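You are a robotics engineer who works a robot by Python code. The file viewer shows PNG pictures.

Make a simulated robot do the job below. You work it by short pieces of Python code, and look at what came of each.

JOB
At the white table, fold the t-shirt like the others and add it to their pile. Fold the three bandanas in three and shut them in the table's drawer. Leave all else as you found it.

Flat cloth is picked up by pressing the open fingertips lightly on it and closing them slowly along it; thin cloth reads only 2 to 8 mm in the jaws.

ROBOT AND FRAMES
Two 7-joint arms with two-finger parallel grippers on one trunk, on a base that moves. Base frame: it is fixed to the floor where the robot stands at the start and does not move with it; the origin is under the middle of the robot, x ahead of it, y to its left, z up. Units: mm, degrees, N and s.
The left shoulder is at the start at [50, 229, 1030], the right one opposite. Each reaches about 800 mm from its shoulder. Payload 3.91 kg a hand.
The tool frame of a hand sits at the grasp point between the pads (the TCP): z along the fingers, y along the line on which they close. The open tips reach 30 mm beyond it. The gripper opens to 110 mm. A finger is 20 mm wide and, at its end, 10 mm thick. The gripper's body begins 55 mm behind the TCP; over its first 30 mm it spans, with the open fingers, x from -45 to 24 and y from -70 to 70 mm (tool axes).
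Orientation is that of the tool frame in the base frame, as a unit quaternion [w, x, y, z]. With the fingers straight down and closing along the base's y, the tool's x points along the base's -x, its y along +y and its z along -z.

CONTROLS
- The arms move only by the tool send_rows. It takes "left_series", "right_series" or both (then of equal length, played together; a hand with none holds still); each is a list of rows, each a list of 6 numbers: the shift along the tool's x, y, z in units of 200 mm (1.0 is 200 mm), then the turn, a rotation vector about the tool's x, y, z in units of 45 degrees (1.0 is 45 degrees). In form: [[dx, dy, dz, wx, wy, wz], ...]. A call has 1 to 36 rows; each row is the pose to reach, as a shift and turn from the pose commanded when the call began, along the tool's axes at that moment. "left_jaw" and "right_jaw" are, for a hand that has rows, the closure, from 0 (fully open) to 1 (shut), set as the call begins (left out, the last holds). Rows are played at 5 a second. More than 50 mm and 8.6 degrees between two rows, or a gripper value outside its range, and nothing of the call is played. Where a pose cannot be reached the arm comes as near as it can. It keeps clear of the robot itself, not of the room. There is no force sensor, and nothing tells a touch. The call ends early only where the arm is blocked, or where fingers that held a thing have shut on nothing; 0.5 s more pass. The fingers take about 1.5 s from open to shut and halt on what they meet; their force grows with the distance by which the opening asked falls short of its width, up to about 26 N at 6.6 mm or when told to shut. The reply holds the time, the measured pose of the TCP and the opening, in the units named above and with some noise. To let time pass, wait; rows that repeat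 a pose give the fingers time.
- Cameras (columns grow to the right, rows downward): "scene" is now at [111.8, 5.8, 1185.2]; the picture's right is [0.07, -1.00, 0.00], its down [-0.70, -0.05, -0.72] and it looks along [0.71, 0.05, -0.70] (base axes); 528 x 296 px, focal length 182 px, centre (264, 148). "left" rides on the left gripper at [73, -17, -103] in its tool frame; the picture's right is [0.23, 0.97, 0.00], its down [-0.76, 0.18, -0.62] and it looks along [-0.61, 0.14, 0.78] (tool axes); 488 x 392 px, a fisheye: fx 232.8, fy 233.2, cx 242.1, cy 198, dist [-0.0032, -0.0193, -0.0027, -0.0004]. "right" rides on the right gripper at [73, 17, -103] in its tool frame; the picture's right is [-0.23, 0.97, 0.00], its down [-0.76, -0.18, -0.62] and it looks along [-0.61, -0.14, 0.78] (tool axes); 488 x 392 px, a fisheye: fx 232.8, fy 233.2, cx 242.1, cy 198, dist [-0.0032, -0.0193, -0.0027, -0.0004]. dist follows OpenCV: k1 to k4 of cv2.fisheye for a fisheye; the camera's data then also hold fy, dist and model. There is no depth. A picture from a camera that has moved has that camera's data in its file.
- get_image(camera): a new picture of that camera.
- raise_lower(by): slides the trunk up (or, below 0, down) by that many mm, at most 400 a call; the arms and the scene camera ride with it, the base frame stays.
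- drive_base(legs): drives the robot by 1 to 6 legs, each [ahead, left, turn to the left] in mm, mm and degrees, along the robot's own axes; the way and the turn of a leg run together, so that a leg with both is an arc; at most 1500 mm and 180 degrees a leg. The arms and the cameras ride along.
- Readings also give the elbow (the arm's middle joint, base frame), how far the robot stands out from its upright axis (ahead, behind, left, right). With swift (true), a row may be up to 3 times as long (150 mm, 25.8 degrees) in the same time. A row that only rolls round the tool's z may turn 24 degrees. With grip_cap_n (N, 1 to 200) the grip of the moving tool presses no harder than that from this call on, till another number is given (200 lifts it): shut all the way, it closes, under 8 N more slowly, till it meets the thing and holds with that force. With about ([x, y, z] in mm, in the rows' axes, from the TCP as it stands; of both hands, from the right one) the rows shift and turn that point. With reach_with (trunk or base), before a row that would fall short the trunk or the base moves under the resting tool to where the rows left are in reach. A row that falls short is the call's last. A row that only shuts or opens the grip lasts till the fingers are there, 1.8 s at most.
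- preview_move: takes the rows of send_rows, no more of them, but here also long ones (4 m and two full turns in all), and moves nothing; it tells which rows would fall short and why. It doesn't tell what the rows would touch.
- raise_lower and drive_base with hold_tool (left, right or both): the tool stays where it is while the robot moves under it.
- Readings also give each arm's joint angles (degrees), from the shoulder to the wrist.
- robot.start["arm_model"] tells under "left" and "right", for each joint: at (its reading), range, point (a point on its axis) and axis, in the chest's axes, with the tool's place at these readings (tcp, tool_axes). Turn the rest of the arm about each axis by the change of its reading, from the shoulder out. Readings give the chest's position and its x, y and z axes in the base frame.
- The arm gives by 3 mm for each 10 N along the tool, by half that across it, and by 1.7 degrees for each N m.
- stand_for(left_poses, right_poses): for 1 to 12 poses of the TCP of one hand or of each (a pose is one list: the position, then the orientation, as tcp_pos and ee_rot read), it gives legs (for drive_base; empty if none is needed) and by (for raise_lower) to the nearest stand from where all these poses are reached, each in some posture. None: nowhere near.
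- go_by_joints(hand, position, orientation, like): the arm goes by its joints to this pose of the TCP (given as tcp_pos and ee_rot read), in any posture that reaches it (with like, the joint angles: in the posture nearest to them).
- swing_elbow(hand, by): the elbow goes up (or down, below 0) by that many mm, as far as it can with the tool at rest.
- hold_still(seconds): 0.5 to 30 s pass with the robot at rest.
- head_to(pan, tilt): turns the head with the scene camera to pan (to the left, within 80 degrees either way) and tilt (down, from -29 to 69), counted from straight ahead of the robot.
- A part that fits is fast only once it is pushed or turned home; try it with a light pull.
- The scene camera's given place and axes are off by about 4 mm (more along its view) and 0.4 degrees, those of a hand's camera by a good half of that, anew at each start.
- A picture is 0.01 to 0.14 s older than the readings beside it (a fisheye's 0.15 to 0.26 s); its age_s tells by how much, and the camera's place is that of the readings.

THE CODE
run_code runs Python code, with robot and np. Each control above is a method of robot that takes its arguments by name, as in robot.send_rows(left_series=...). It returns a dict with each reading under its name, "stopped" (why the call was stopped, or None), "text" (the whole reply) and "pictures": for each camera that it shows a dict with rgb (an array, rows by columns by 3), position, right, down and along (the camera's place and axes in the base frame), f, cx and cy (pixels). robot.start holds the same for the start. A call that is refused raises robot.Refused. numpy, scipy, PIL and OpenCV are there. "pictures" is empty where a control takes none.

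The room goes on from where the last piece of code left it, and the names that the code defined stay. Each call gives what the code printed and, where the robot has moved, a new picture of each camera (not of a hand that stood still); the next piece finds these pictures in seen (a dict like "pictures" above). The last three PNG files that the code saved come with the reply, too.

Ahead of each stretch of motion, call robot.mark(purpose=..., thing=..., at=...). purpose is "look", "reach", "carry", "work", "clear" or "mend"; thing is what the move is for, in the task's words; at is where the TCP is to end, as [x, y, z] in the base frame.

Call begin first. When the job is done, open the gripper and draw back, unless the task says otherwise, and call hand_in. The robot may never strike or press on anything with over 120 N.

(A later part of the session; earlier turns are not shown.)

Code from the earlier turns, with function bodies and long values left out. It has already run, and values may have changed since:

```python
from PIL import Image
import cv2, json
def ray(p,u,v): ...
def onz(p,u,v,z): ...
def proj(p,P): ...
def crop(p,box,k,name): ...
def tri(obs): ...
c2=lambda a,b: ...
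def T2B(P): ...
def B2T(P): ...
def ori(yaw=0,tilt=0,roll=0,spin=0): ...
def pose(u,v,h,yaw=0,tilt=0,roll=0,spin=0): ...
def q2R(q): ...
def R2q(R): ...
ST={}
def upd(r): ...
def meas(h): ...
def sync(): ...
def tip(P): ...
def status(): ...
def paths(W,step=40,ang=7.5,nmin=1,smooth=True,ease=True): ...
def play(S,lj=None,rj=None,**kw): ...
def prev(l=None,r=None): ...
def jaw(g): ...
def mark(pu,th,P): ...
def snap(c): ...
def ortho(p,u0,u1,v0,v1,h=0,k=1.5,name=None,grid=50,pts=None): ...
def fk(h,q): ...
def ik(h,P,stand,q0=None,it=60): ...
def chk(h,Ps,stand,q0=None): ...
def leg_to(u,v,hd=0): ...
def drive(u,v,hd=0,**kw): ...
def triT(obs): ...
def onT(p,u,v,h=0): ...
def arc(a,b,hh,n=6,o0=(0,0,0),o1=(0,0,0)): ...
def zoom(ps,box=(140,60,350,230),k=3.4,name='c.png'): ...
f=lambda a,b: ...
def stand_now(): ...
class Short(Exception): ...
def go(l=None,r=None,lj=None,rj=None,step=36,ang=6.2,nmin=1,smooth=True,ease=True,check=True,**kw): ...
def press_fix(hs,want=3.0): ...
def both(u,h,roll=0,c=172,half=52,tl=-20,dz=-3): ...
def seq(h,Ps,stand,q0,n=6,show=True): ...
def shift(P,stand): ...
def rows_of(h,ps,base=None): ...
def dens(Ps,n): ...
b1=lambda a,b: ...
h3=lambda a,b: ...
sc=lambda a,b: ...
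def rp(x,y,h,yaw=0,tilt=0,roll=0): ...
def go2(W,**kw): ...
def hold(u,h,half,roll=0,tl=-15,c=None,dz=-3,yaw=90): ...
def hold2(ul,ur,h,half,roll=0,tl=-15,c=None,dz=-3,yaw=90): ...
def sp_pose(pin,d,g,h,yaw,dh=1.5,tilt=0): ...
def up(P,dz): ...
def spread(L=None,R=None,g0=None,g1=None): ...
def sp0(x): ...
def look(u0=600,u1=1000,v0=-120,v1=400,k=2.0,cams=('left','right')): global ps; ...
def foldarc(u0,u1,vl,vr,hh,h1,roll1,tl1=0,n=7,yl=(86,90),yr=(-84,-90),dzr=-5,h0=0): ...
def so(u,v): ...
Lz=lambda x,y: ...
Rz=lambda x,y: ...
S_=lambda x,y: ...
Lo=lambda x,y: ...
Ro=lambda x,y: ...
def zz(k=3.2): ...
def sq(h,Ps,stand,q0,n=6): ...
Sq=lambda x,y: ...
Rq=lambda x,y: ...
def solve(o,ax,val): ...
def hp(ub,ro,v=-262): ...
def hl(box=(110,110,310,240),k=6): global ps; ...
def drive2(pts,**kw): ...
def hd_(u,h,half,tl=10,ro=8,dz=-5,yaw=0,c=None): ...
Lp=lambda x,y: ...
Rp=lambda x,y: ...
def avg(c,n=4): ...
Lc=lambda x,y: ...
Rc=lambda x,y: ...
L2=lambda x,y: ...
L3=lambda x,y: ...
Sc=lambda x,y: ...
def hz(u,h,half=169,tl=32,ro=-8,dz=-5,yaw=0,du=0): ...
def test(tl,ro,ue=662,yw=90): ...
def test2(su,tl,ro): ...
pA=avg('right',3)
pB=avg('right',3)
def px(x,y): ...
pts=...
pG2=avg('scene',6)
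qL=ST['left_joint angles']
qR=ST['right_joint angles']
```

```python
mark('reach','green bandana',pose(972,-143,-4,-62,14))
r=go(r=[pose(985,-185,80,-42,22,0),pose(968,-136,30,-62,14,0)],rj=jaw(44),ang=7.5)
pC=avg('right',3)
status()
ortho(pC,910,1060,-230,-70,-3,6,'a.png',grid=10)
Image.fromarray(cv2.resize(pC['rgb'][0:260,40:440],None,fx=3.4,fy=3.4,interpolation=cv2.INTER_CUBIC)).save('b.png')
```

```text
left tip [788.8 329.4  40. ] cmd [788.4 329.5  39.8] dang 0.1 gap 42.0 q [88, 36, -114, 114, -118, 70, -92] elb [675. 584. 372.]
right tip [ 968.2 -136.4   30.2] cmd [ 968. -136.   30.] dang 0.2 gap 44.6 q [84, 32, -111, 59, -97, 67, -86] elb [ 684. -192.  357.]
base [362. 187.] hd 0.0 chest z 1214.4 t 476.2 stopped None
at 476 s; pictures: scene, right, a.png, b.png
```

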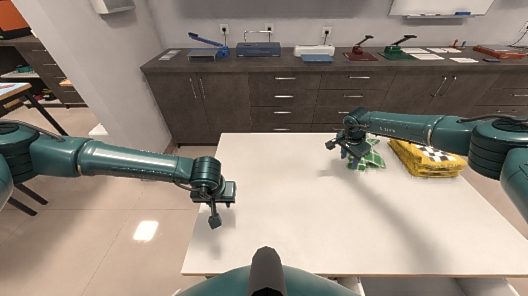

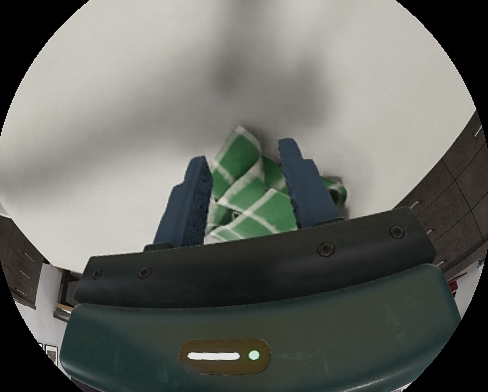

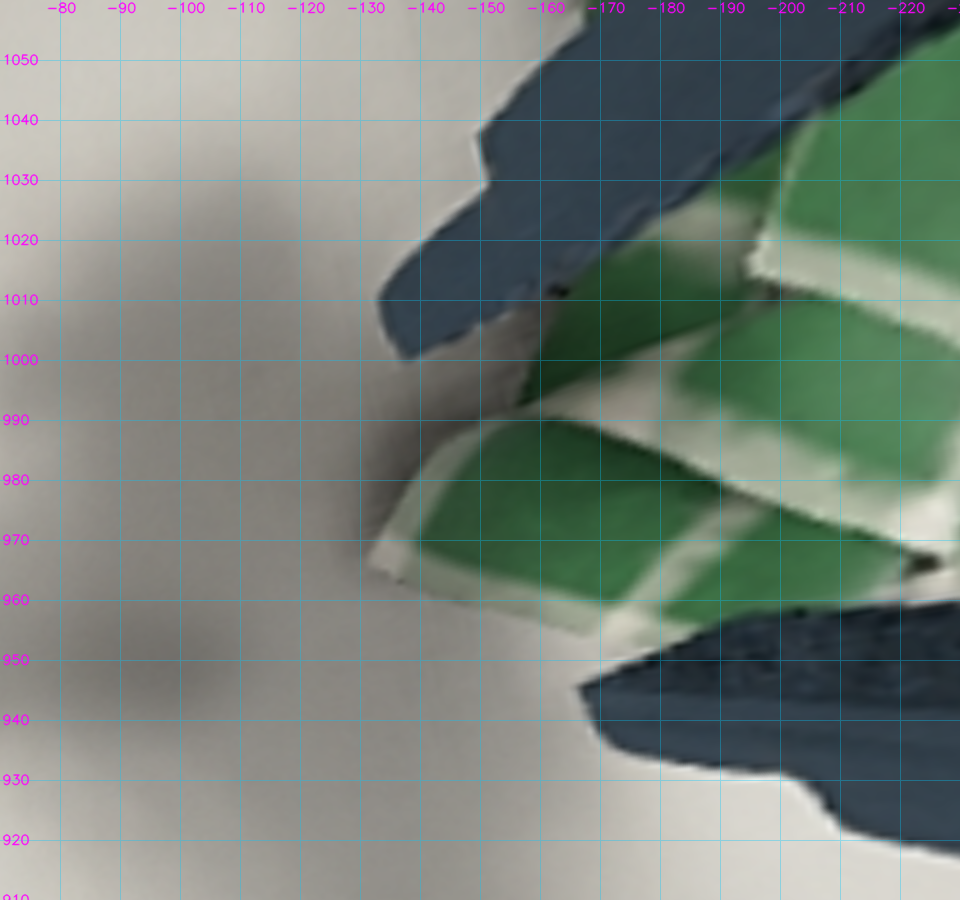

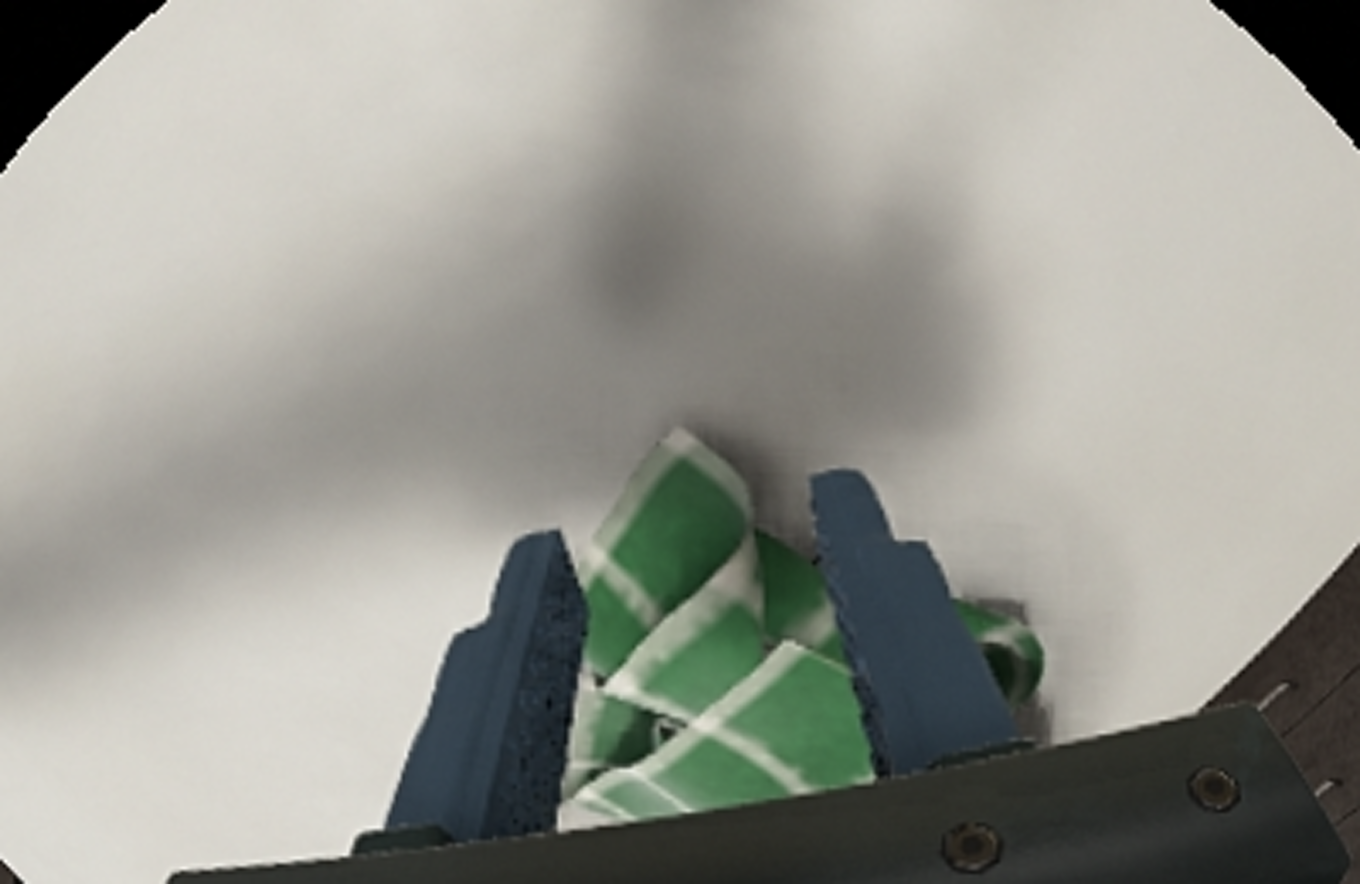

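```python
r=go(r=[pose(970,-142,8,-68,13,0),pose(970.5,-143,-5.5,-68,13,0)],step=[14,7])
status()
pD=snap('right')
Image.fromarray(cv2.resize(pD['rgb'][40:260,120:380],None,fx=4,fy=4,interpolation=cv2.INTER_CUBIC)).save('b.png')
```

```text
left tip [788.8 329.5  40. ] cmd [788.4 329.5  39.8] dang 0.1 gap 42.0 q [88, 36, -114, 114, -118, 70, -92] elb [675. 584. 372.]
right tip [ 970.  -143.    -5.4] cmd [ 970.5 -143.    -5.5] dang 0.4 gap 44.6 q [80, 29, -110, 50, -95, 66, -86] elb [ 689. -175.  333.]
base [362. 187.] hd 0.0 chest z 1214.4 t 477.3 stopped None
at 477 s; pictures: scene, right, b.png
```

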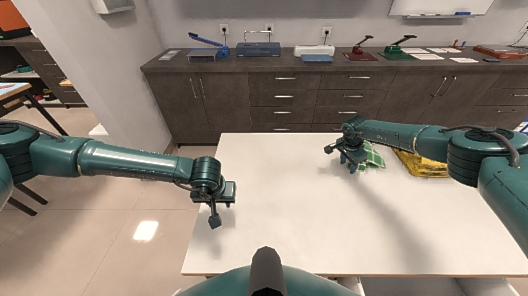

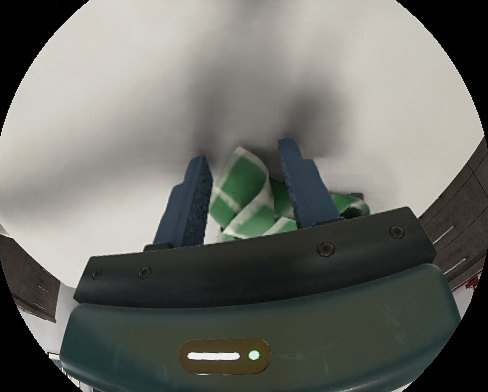

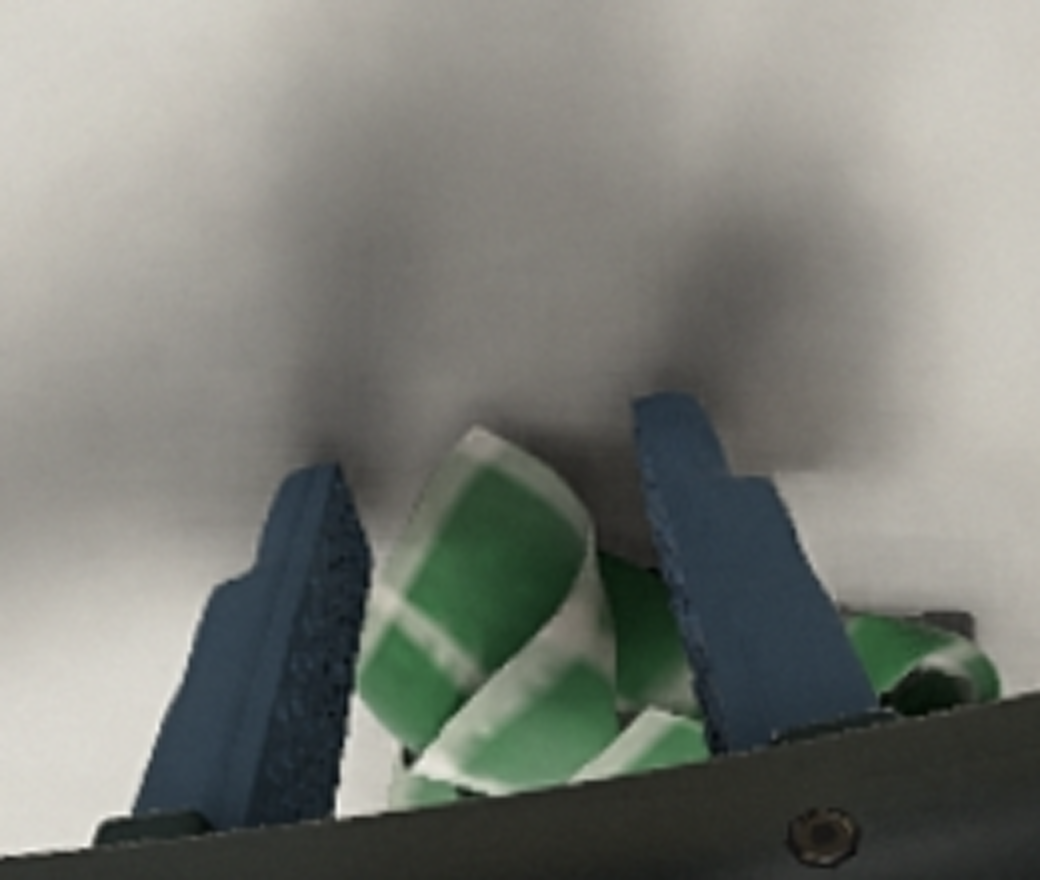

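```python
r=play({'right':[pose(971,-144,-9,-68,13,0)]*5},rj=1,grip_cap_n=22)
status()
pD=snap('right')
Image.fromarray(cv2.resize(pD['rgb'][40:260,120:380],None,fx=4,fy=4,interpolation=cv2.INTER_CUBIC)).save('b.png')
```

```text
left tip [788.2 329.5  40.2] cmd [788.4 329.5  39.8] dang 0.2 gap 42.0 q [88, 36, -114, 114, -118, 70, -92] elb [675. 584. 372.]
right tip [ 970.5 -143.9   -5.7] cmd [ 971. -144.   -9.] dang 0.3 gap 1.9 q [79, 29, -110, 49, -95, 66, -86] elb [ 690. -174.  332.]
base [362. 187.] hd 0.0 chest z 1214.3 t 478.8 stopped None
at 479 s; pictures: scene, right, b.png
```

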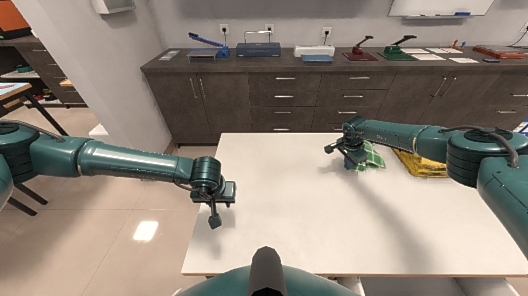

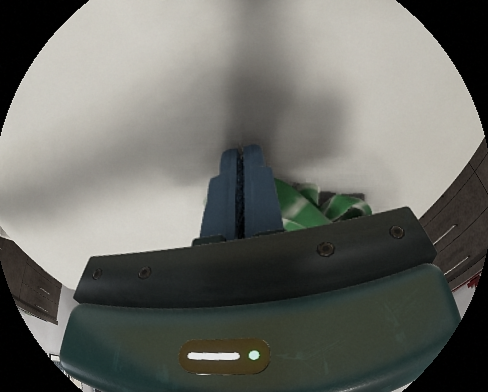

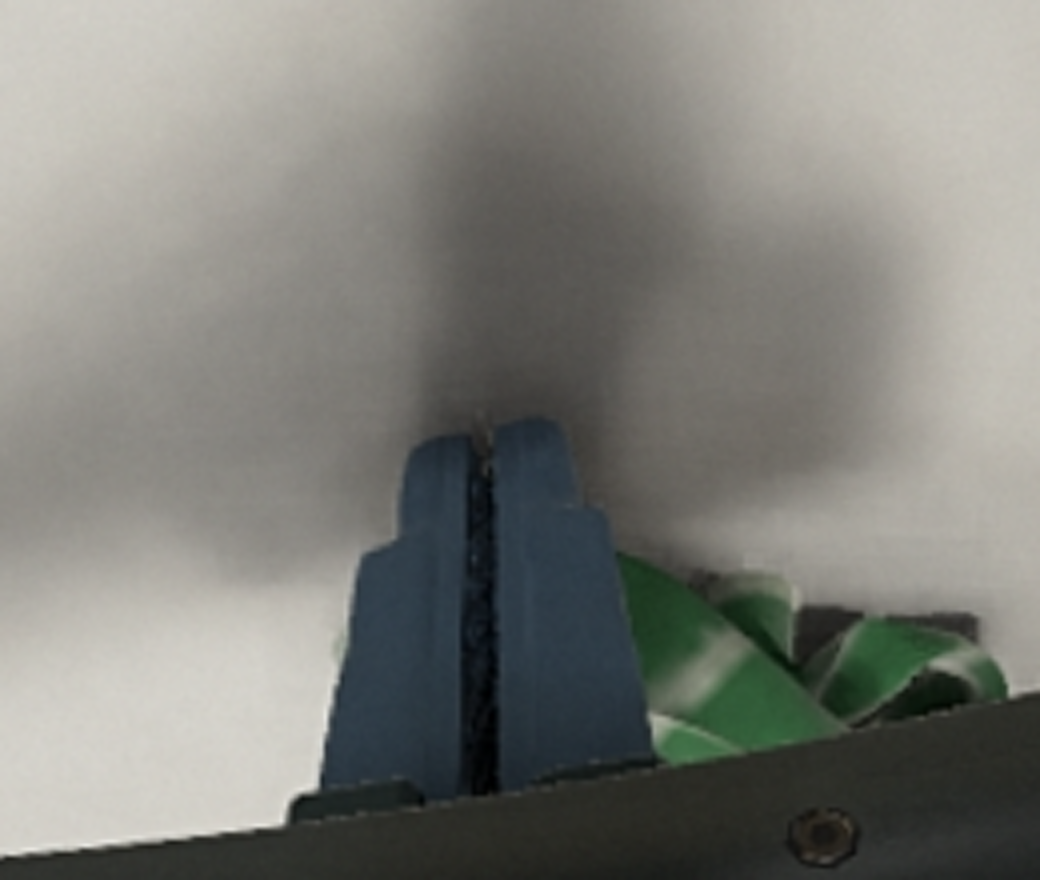

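```python
mark('carry','green bandana',pose(830,110,14,-60,20))
r=go(r=[pose(964,-128,8,-68,14,0),pose(900,-5,14,-64,18,0),pose(830,110,14,-60,20,0)],step=[10,24,24],grip_cap_n=200)
status()
pG3=avg('scene',4)
crop(pG3,(260,120,420,220),7,'a.png')
ortho(pG3,700,1200,-400,250,5,1.7,'c.png')
```

```text
left tip [788.8 329.3  40. ] cmd [788.4 329.5  39.8] dang 0.1 gap 42.0 q [88, 36, -114, 114, -118, 70, -92] elb [675. 583. 371.]
right tip [829.6 109.9  13.8] cmd [830. 110.  14.] dang 0.4 gap 1.7 q [85, 11, -115, 88, -107, 80, -37] elb [720. -85. 354.]
base [362. 187.] hd 0.0 chest z 1213.0 t 482.2 stopped None
at 482 s; pictures: scene, right, a.png, c.png
```

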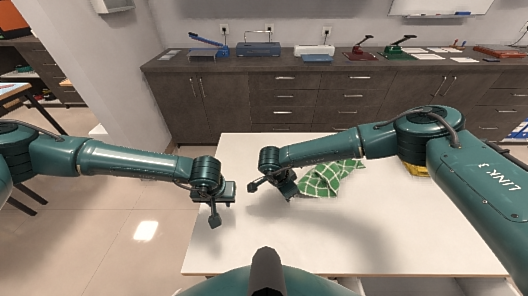

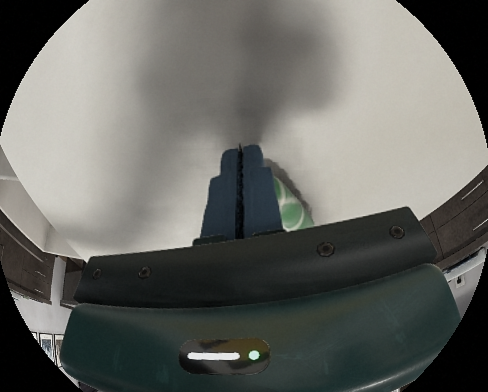

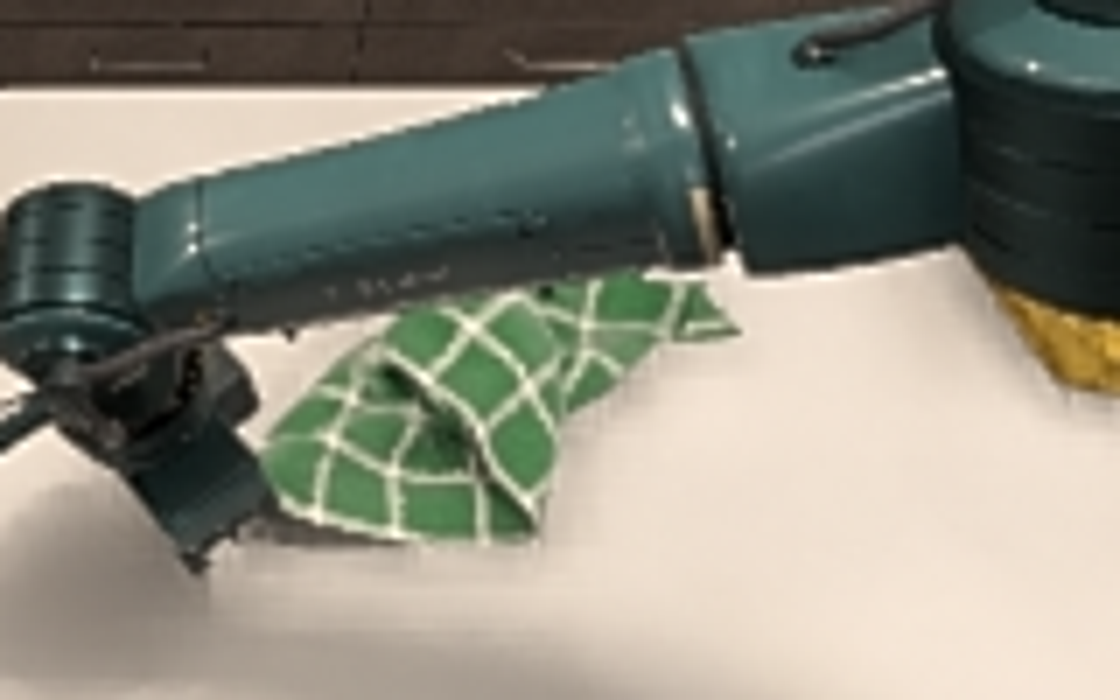

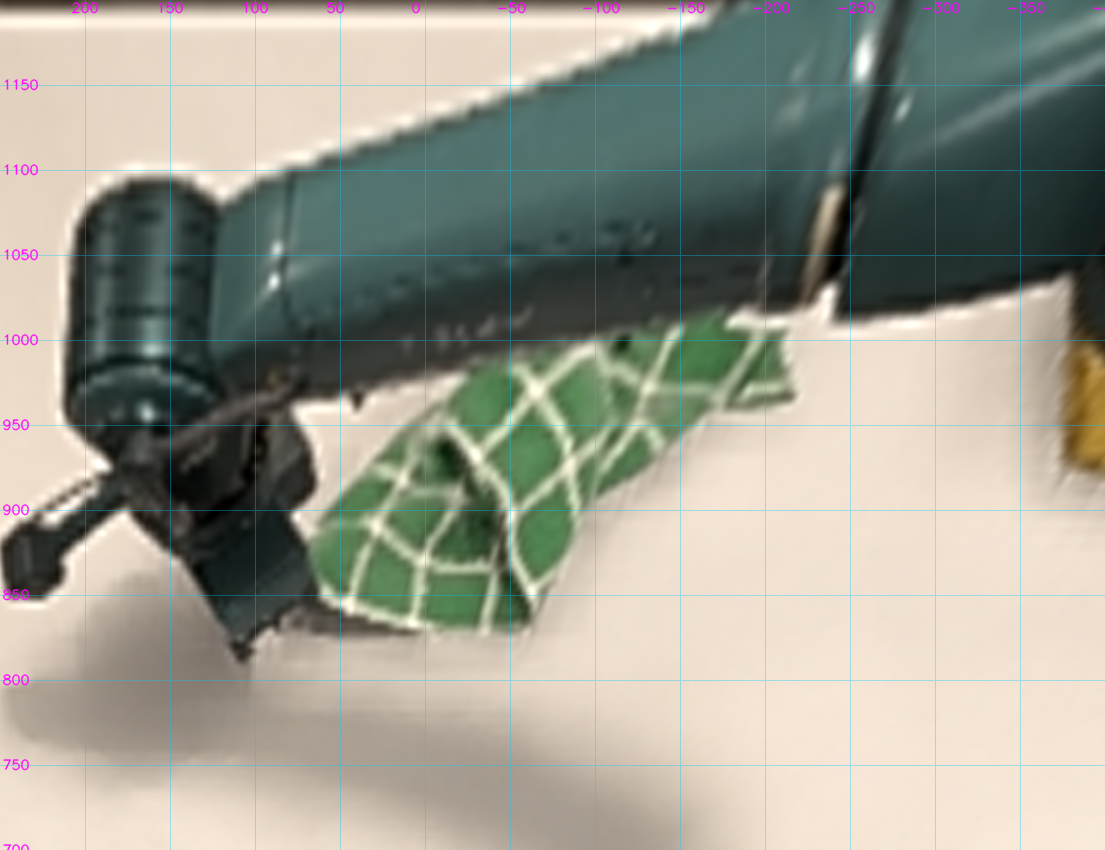

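```python
mark('clear','green bandana',pose(828,114,40,-62,16))
r=go(r=[pose(829,112,-1,-60,18,0)],nmin=2)
r=go(r=[pose(829,112,0,-60,18,0),pose(828,114,6,-60,18,0),pose(850,85,70,-68,18,0)],rj=jaw(44),step=[0.5,6,30])
pA=avg('right',3)
mark('reach','green bandana',pose(940,-15,70,-88,12))
r=go(l=[pose(790,270,62,55,0,0),pose(812,150,55,112,-20,0)],r=[pose(900,30,80,-80,15,0),pose(940,-18,75,-88,12,0)],lj=jaw(44),ang=7.5)
status()
pB=avg('right',3);pL=avg('left',3);pG3=avg('scene',4)
Image.fromarray(np.hstack([cv2.resize(p['rgb'][0:260,110:380],None,fx=3,fy=3,interpolation=cv2.INTER_CUBIC) for p in (pA,pB)])).save('a.png')
Image.fromarray(cv2.resize(pL['rgb'][0:260,40:440],None,fx=3.4,fy=3.4,interpolation=cv2.INTER_CUBIC)).save('b.png')
crop(pG3,(260,120,420,220),7,'c.png')
```

```text
left tip [811.7 150.1  55.7] cmd [812. 150.  55.] dang 0.2 gap 45.0 q [74, 20, -93, 96, -110, 63, 10] elb [699. 505. 305.]
right tip [939.3 -17.8  74.9] cmd [940. -18.  75.] dang 0.3 gap 44.3 q [88, 23, -106, 64, -94, 82, -49] elb [ 707. -145.  372.]
base [362. 187.] hd 0.0 chest z 1213.4 t 489.6 stopped None
at 490 s; pictures: scene, right, left, a.png, b.png, c.png
```

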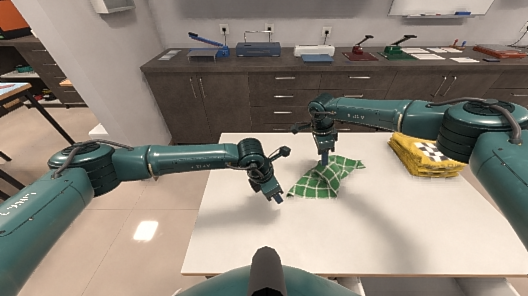

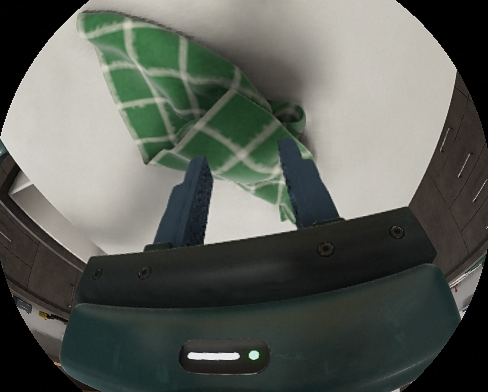

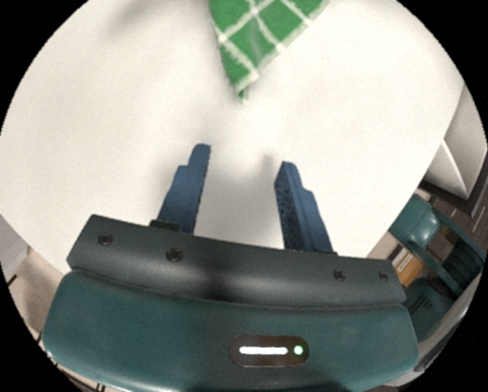

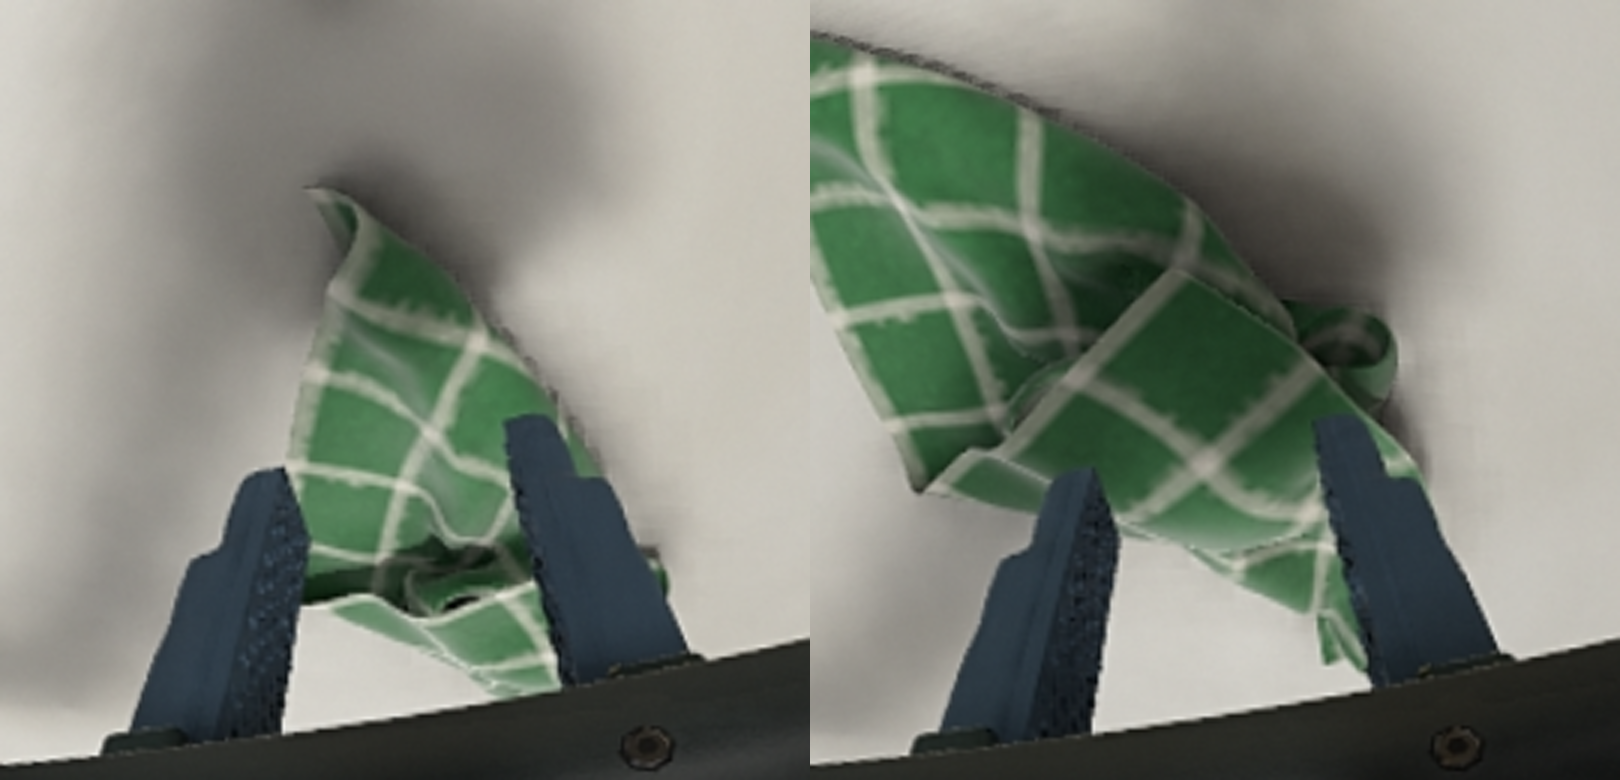

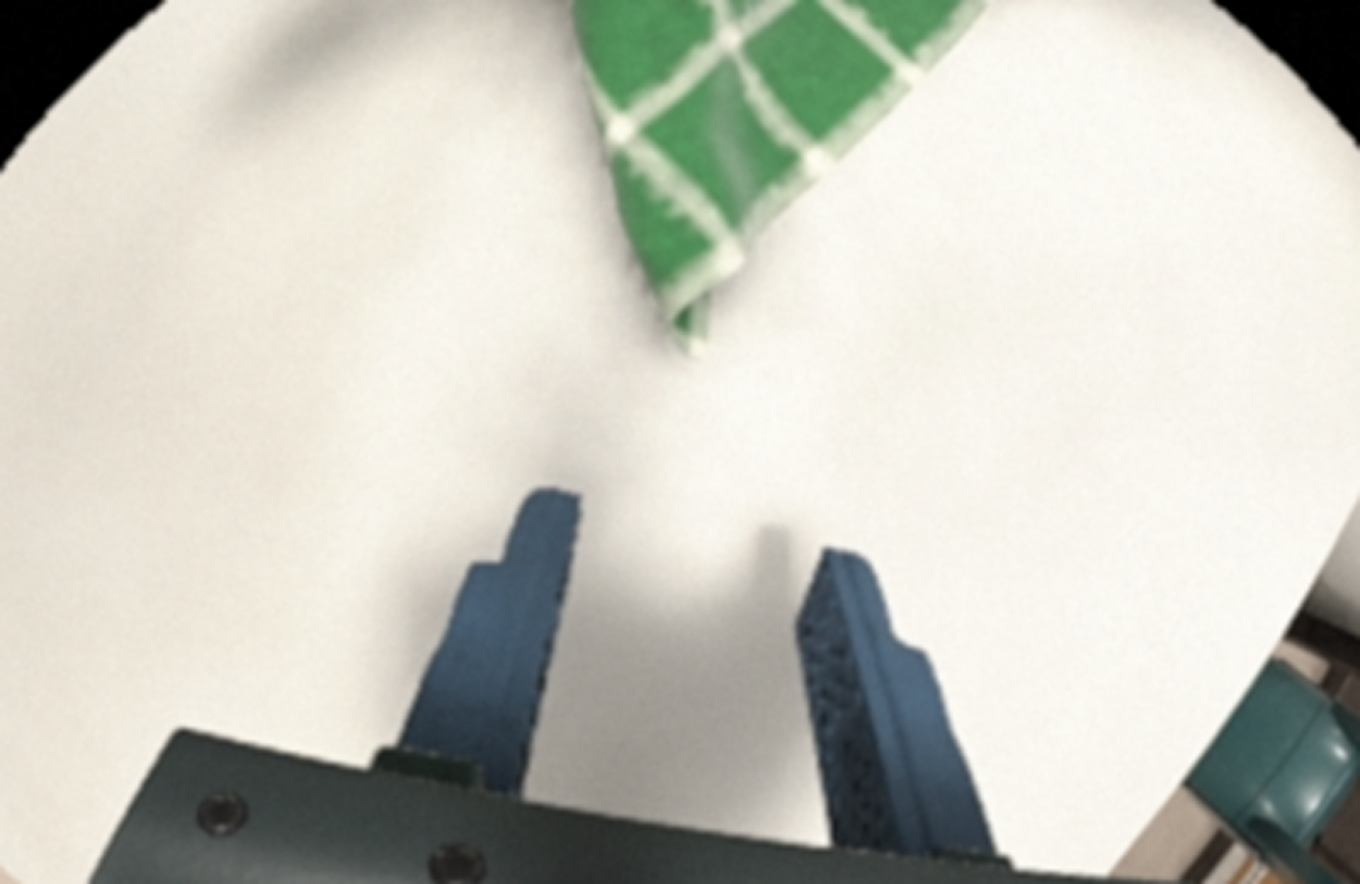

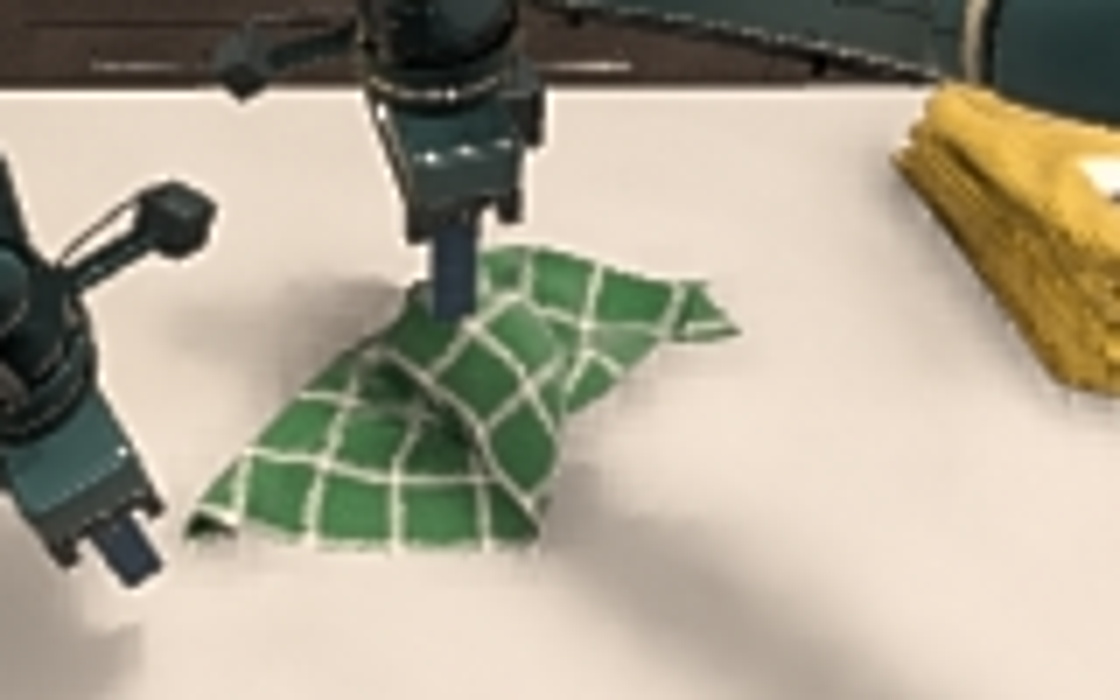

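```python
status()
def pr(x,y): return (110+x/3-.33,y/3-.33)
def sc(x,y): return (260+x/7-.43,120+y/7-.43)
print('c1',triT([(pB,*pr(368,270)),(pG3,*sc(378,345))]))
print('s1',triT([(pB,*pr(265,381)),(pA,*pr(502,593))]),triT([(pB,*pr(265,381)),(pG3,*sc(433,387))]))
print('x11',triT([(pB,*pr(402,462)),(pA,*pr(535,668))]),triT([(pB,*pr(402,462)),(pG3,*sc(476,328))]))
print('r1',triT([(pB,*pr(512,368)),(pG3,*sc(440,308))]))
print('under',triT([(pB,*pr(222,226)),(pA,*pr(432,432))]), triT([(pB,*pr(262,338)),(pA,*pr(487,540))]))
print('c0',onT(pL,*px(698,355),2),onT(pA,*pr(305,187),-3),onT(pG3,*sc(187,540),0))
for h in (15,25,35): print(h,onT(pB,*pr(368,270),h))
ortho(pL,780,930,20,170,2,5,'a.png',grid=10)
ortho(pB,860,1040,-110,70,22,5,'b.png',grid=10)
```

```text
left tip [811.7 150.1  55.7] cmd [812. 150.  55.] dang 0.2 gap 45.0 q [74, 20, -93, 96, -110, 63, 10] elb [699. 505. 305.]
right tip [939.3 -17.8  74.9] cmd [940. -18.  75.] dang 0.3 gap 44.3 q [88, 23, -106, 64, -94, 82, -49] elb [ 707. -145.  372.]
base [362. 187.] hd 0.0 chest z 1213.4 t 489.6 stopped None
c1 (array([940.1,   3.1,  21.3]), [5.7, 5.7])
s1 (array([907.8, -10.3,  32.9]), [0.3, 0.3]) (array([905.9, -19.1,  27. ]), [4.5, 4.5])
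x11 (array([935. , -44.5,  41.6]), [4.9, 4.9]) (array([938.5, -49. ,  36.1]), [3.9, 3.9])
r1 (array([976.1, -42.3,  10.5]), [5.7, 5.7])
under (array([888.2,  10.3, -35.5]), [5.0, 5.0]) (array([904.9,  -8.9,   9.3]), [0.8, 0.8])
c0 [830.  113.2   2. ] [825.4 119.8  -3. ] [833.3 109.8   0. ]
15 [939.4   6.6  15. ]
25 [940.3  10.8  25. ]
35 [941.1  15.1  35. ]
at 490 s; pictures: a.png, b.png
```

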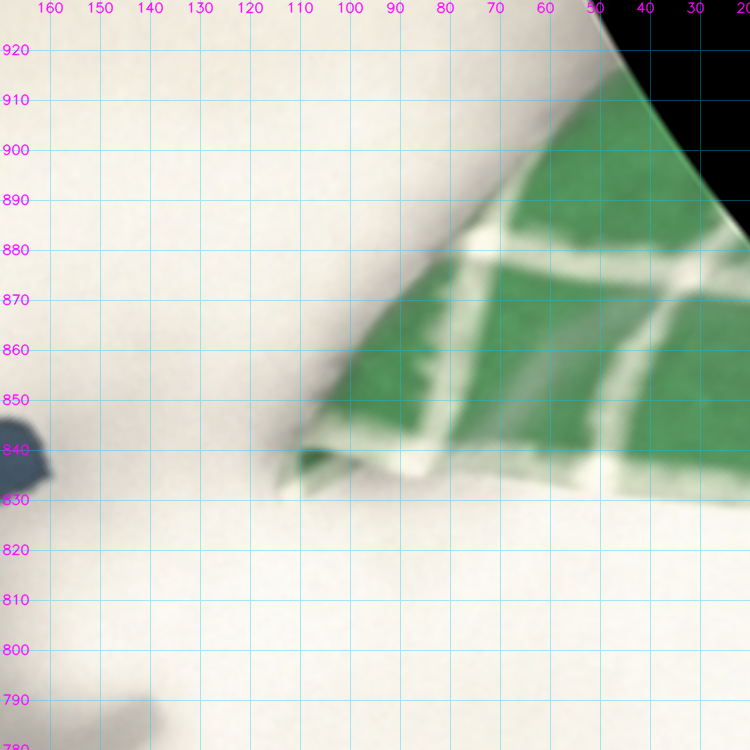

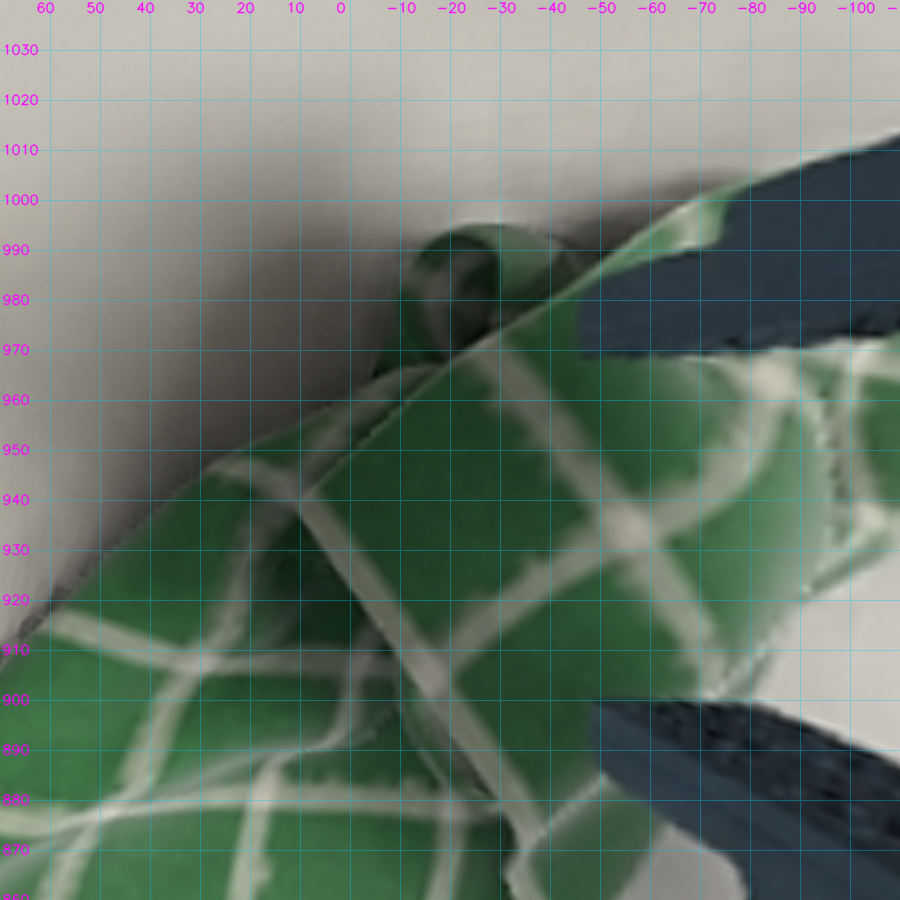

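```python
mark('reach','green bandana',pose(841,101,2,118,-16))
r=go(l=[pose(834,113,28,117,-17,0),pose(841,101,8,118,-16,0)],r=[pose(939,-2,60,-92,14,0),pose(939,8,46,-95,16,0)],step=20)
status()
pC=avg('right',3);pL=avg('left',3)
Image.fromarray(np.hstack([cv2.resize(p['rgb'][40:220,150:330],None,fx=4.5,fy=4.5,interpolation=cv2.INTER_CUBIC) for p in (pB,pC)])).save('a.png')
Image.fromarray(cv2.resize(pL['rgb'][0:260,40:440],None,fx=3.4,fy=3.4,interpolation=cv2.INTER_CUBIC)).save('b.png')
```

```text
left tip [840.4 100.3   8.5] cmd [841. 101.   8.] dang 0.2 gap 45.0 q [70, 6, -95, 76, -111, 63, 11] elb [705. 428. 284.]
right tip [939.    7.6  45.7] cmd [939.   8.  46.] dang 0.3 gap 44.3 q [84, 15, -108, 56, -95, 83, -42] elb [ 717. -103.  353.]
base [362. 187.] hd 0.0 chest z 1213.4 t 490.9 stopped None
at 491 s; pictures: scene, right, left, a.png, b.png
```

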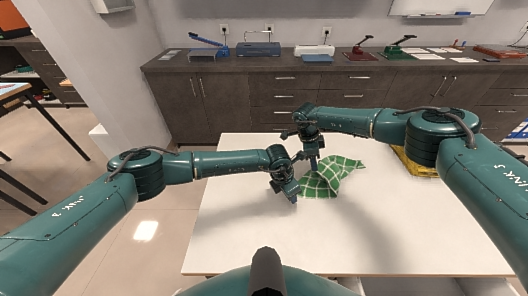

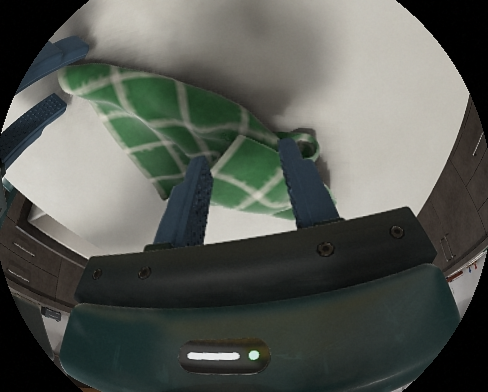

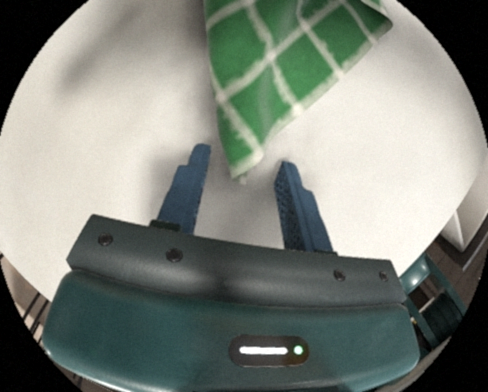

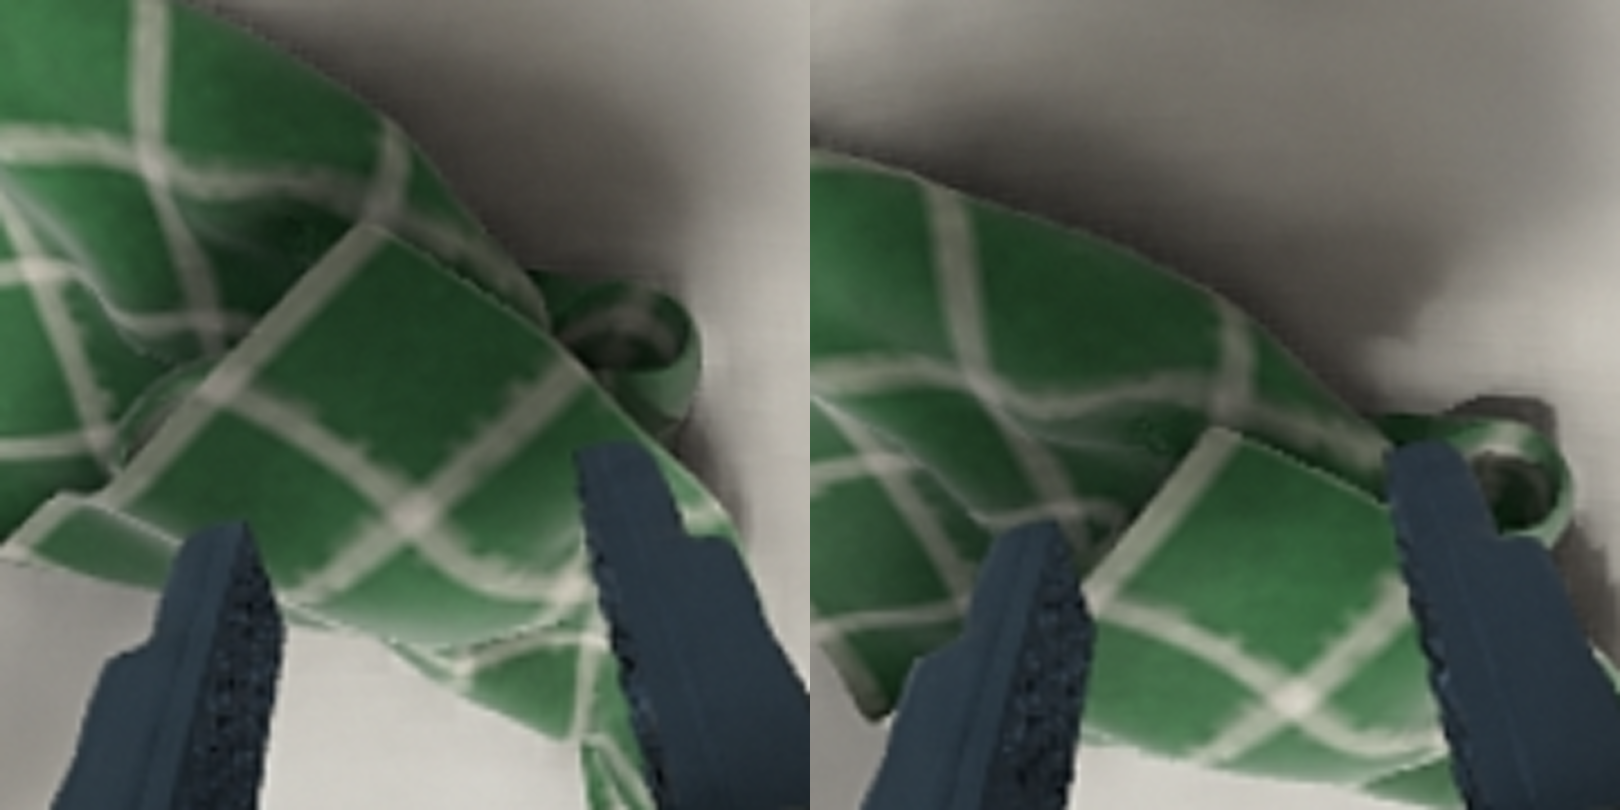

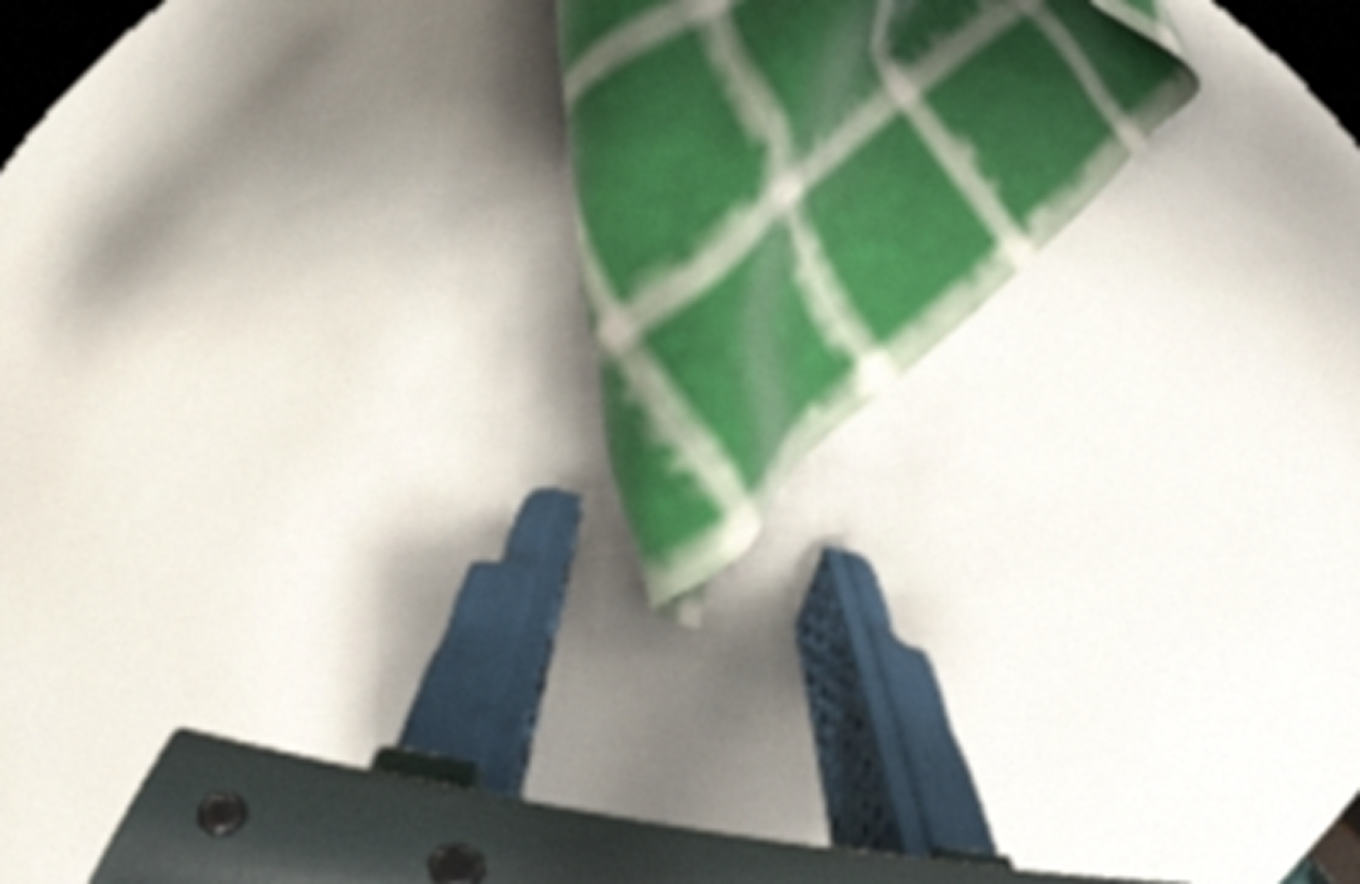

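```python
def q(x,y): return (150+x/4.5-.39,40+y/4.5-.39)
for k,(a,b) in {'c1':((366,220),(410,425)),'s1':((222,392),(290,600)),'x11':((412,520),(485,702)),'low_x':((152,165),(163,378)),'low_top':((388,122),(415,297)),'low_x2':((385,205),(420,398)),'low_3':((205,322),(260,513))}.items():
    print(k,triT([(pB,*q(*a)),(pC,*q(*b))]))
for h in (20,25,30): print(h,onT(pB,*q(366,220),h),onT(pC,*q(410,425),h), 'far edge',onT(pC,*q(578,508),h))
```

```text
c1 (array([939.9,  10.5,  21.9]), [0.7, 0.7])
s1 (array([908.7, -13.4,  29.2]), [1.5, 1.5])
x11 (array([936.3, -43.4,  38.7]), [0.7, 0.7])
low_x (array([904.3,  27.3,  12.1]), [0.3, 0.3])
low_top (array([945.9,  21.3,   2.4]), [0.2, 0.2])
low_x2 (array([942.5,  10.1,  15.3]), [0.1, 0.1])
low_3 (array([904.8,  -7.7,  10.7]), [1.3, 1.3])
20 [939.    9.9  20. ] [940.2   8.8  20. ] far edge [962.6 -18.9  20. ]
25 [939.5  12.   25. ] [941.1  12.7  25. ] far edge [962.7 -14.   25. ]
30 [939.9  14.1  30. ] [942.1  16.6  30. ] far edge [962.8  -9.1  30. ]
at 491 s; pictures: none, as the robot has not moved
```

```python
r=go(l=[pose(842,100,4,118,-16,0),pose(842,99,0.5,118,-16,0)],r=[pose(938.5,-3,30,-96,14,0),pose(938.5,-6,19,-96,12,0)],rj=jaw(50),step=[10,6])
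status()
hl((260,130,380,215),9)
zz()
```

```text
left tip [842.5  99.5   3.7] cmd [842.   99.    0.5] dang 0.4 gap 44.9 q [70, 5, -95, 74, -110, 62, 10] elb [704. 425. 281.]
right tip [938.4  -6.3  18.7] cmd [938.5  -6.   19. ] dang 0.3 gap 50.3 q [81, 18, -107, 56, -95, 78, -43] elb [ 712. -118.  339.]
base [362. 187.] hd 0.0 chest z 1213.5 t 492.1 stopped None
at 492 s; pictures: scene, right, left, c.png, b.png
```

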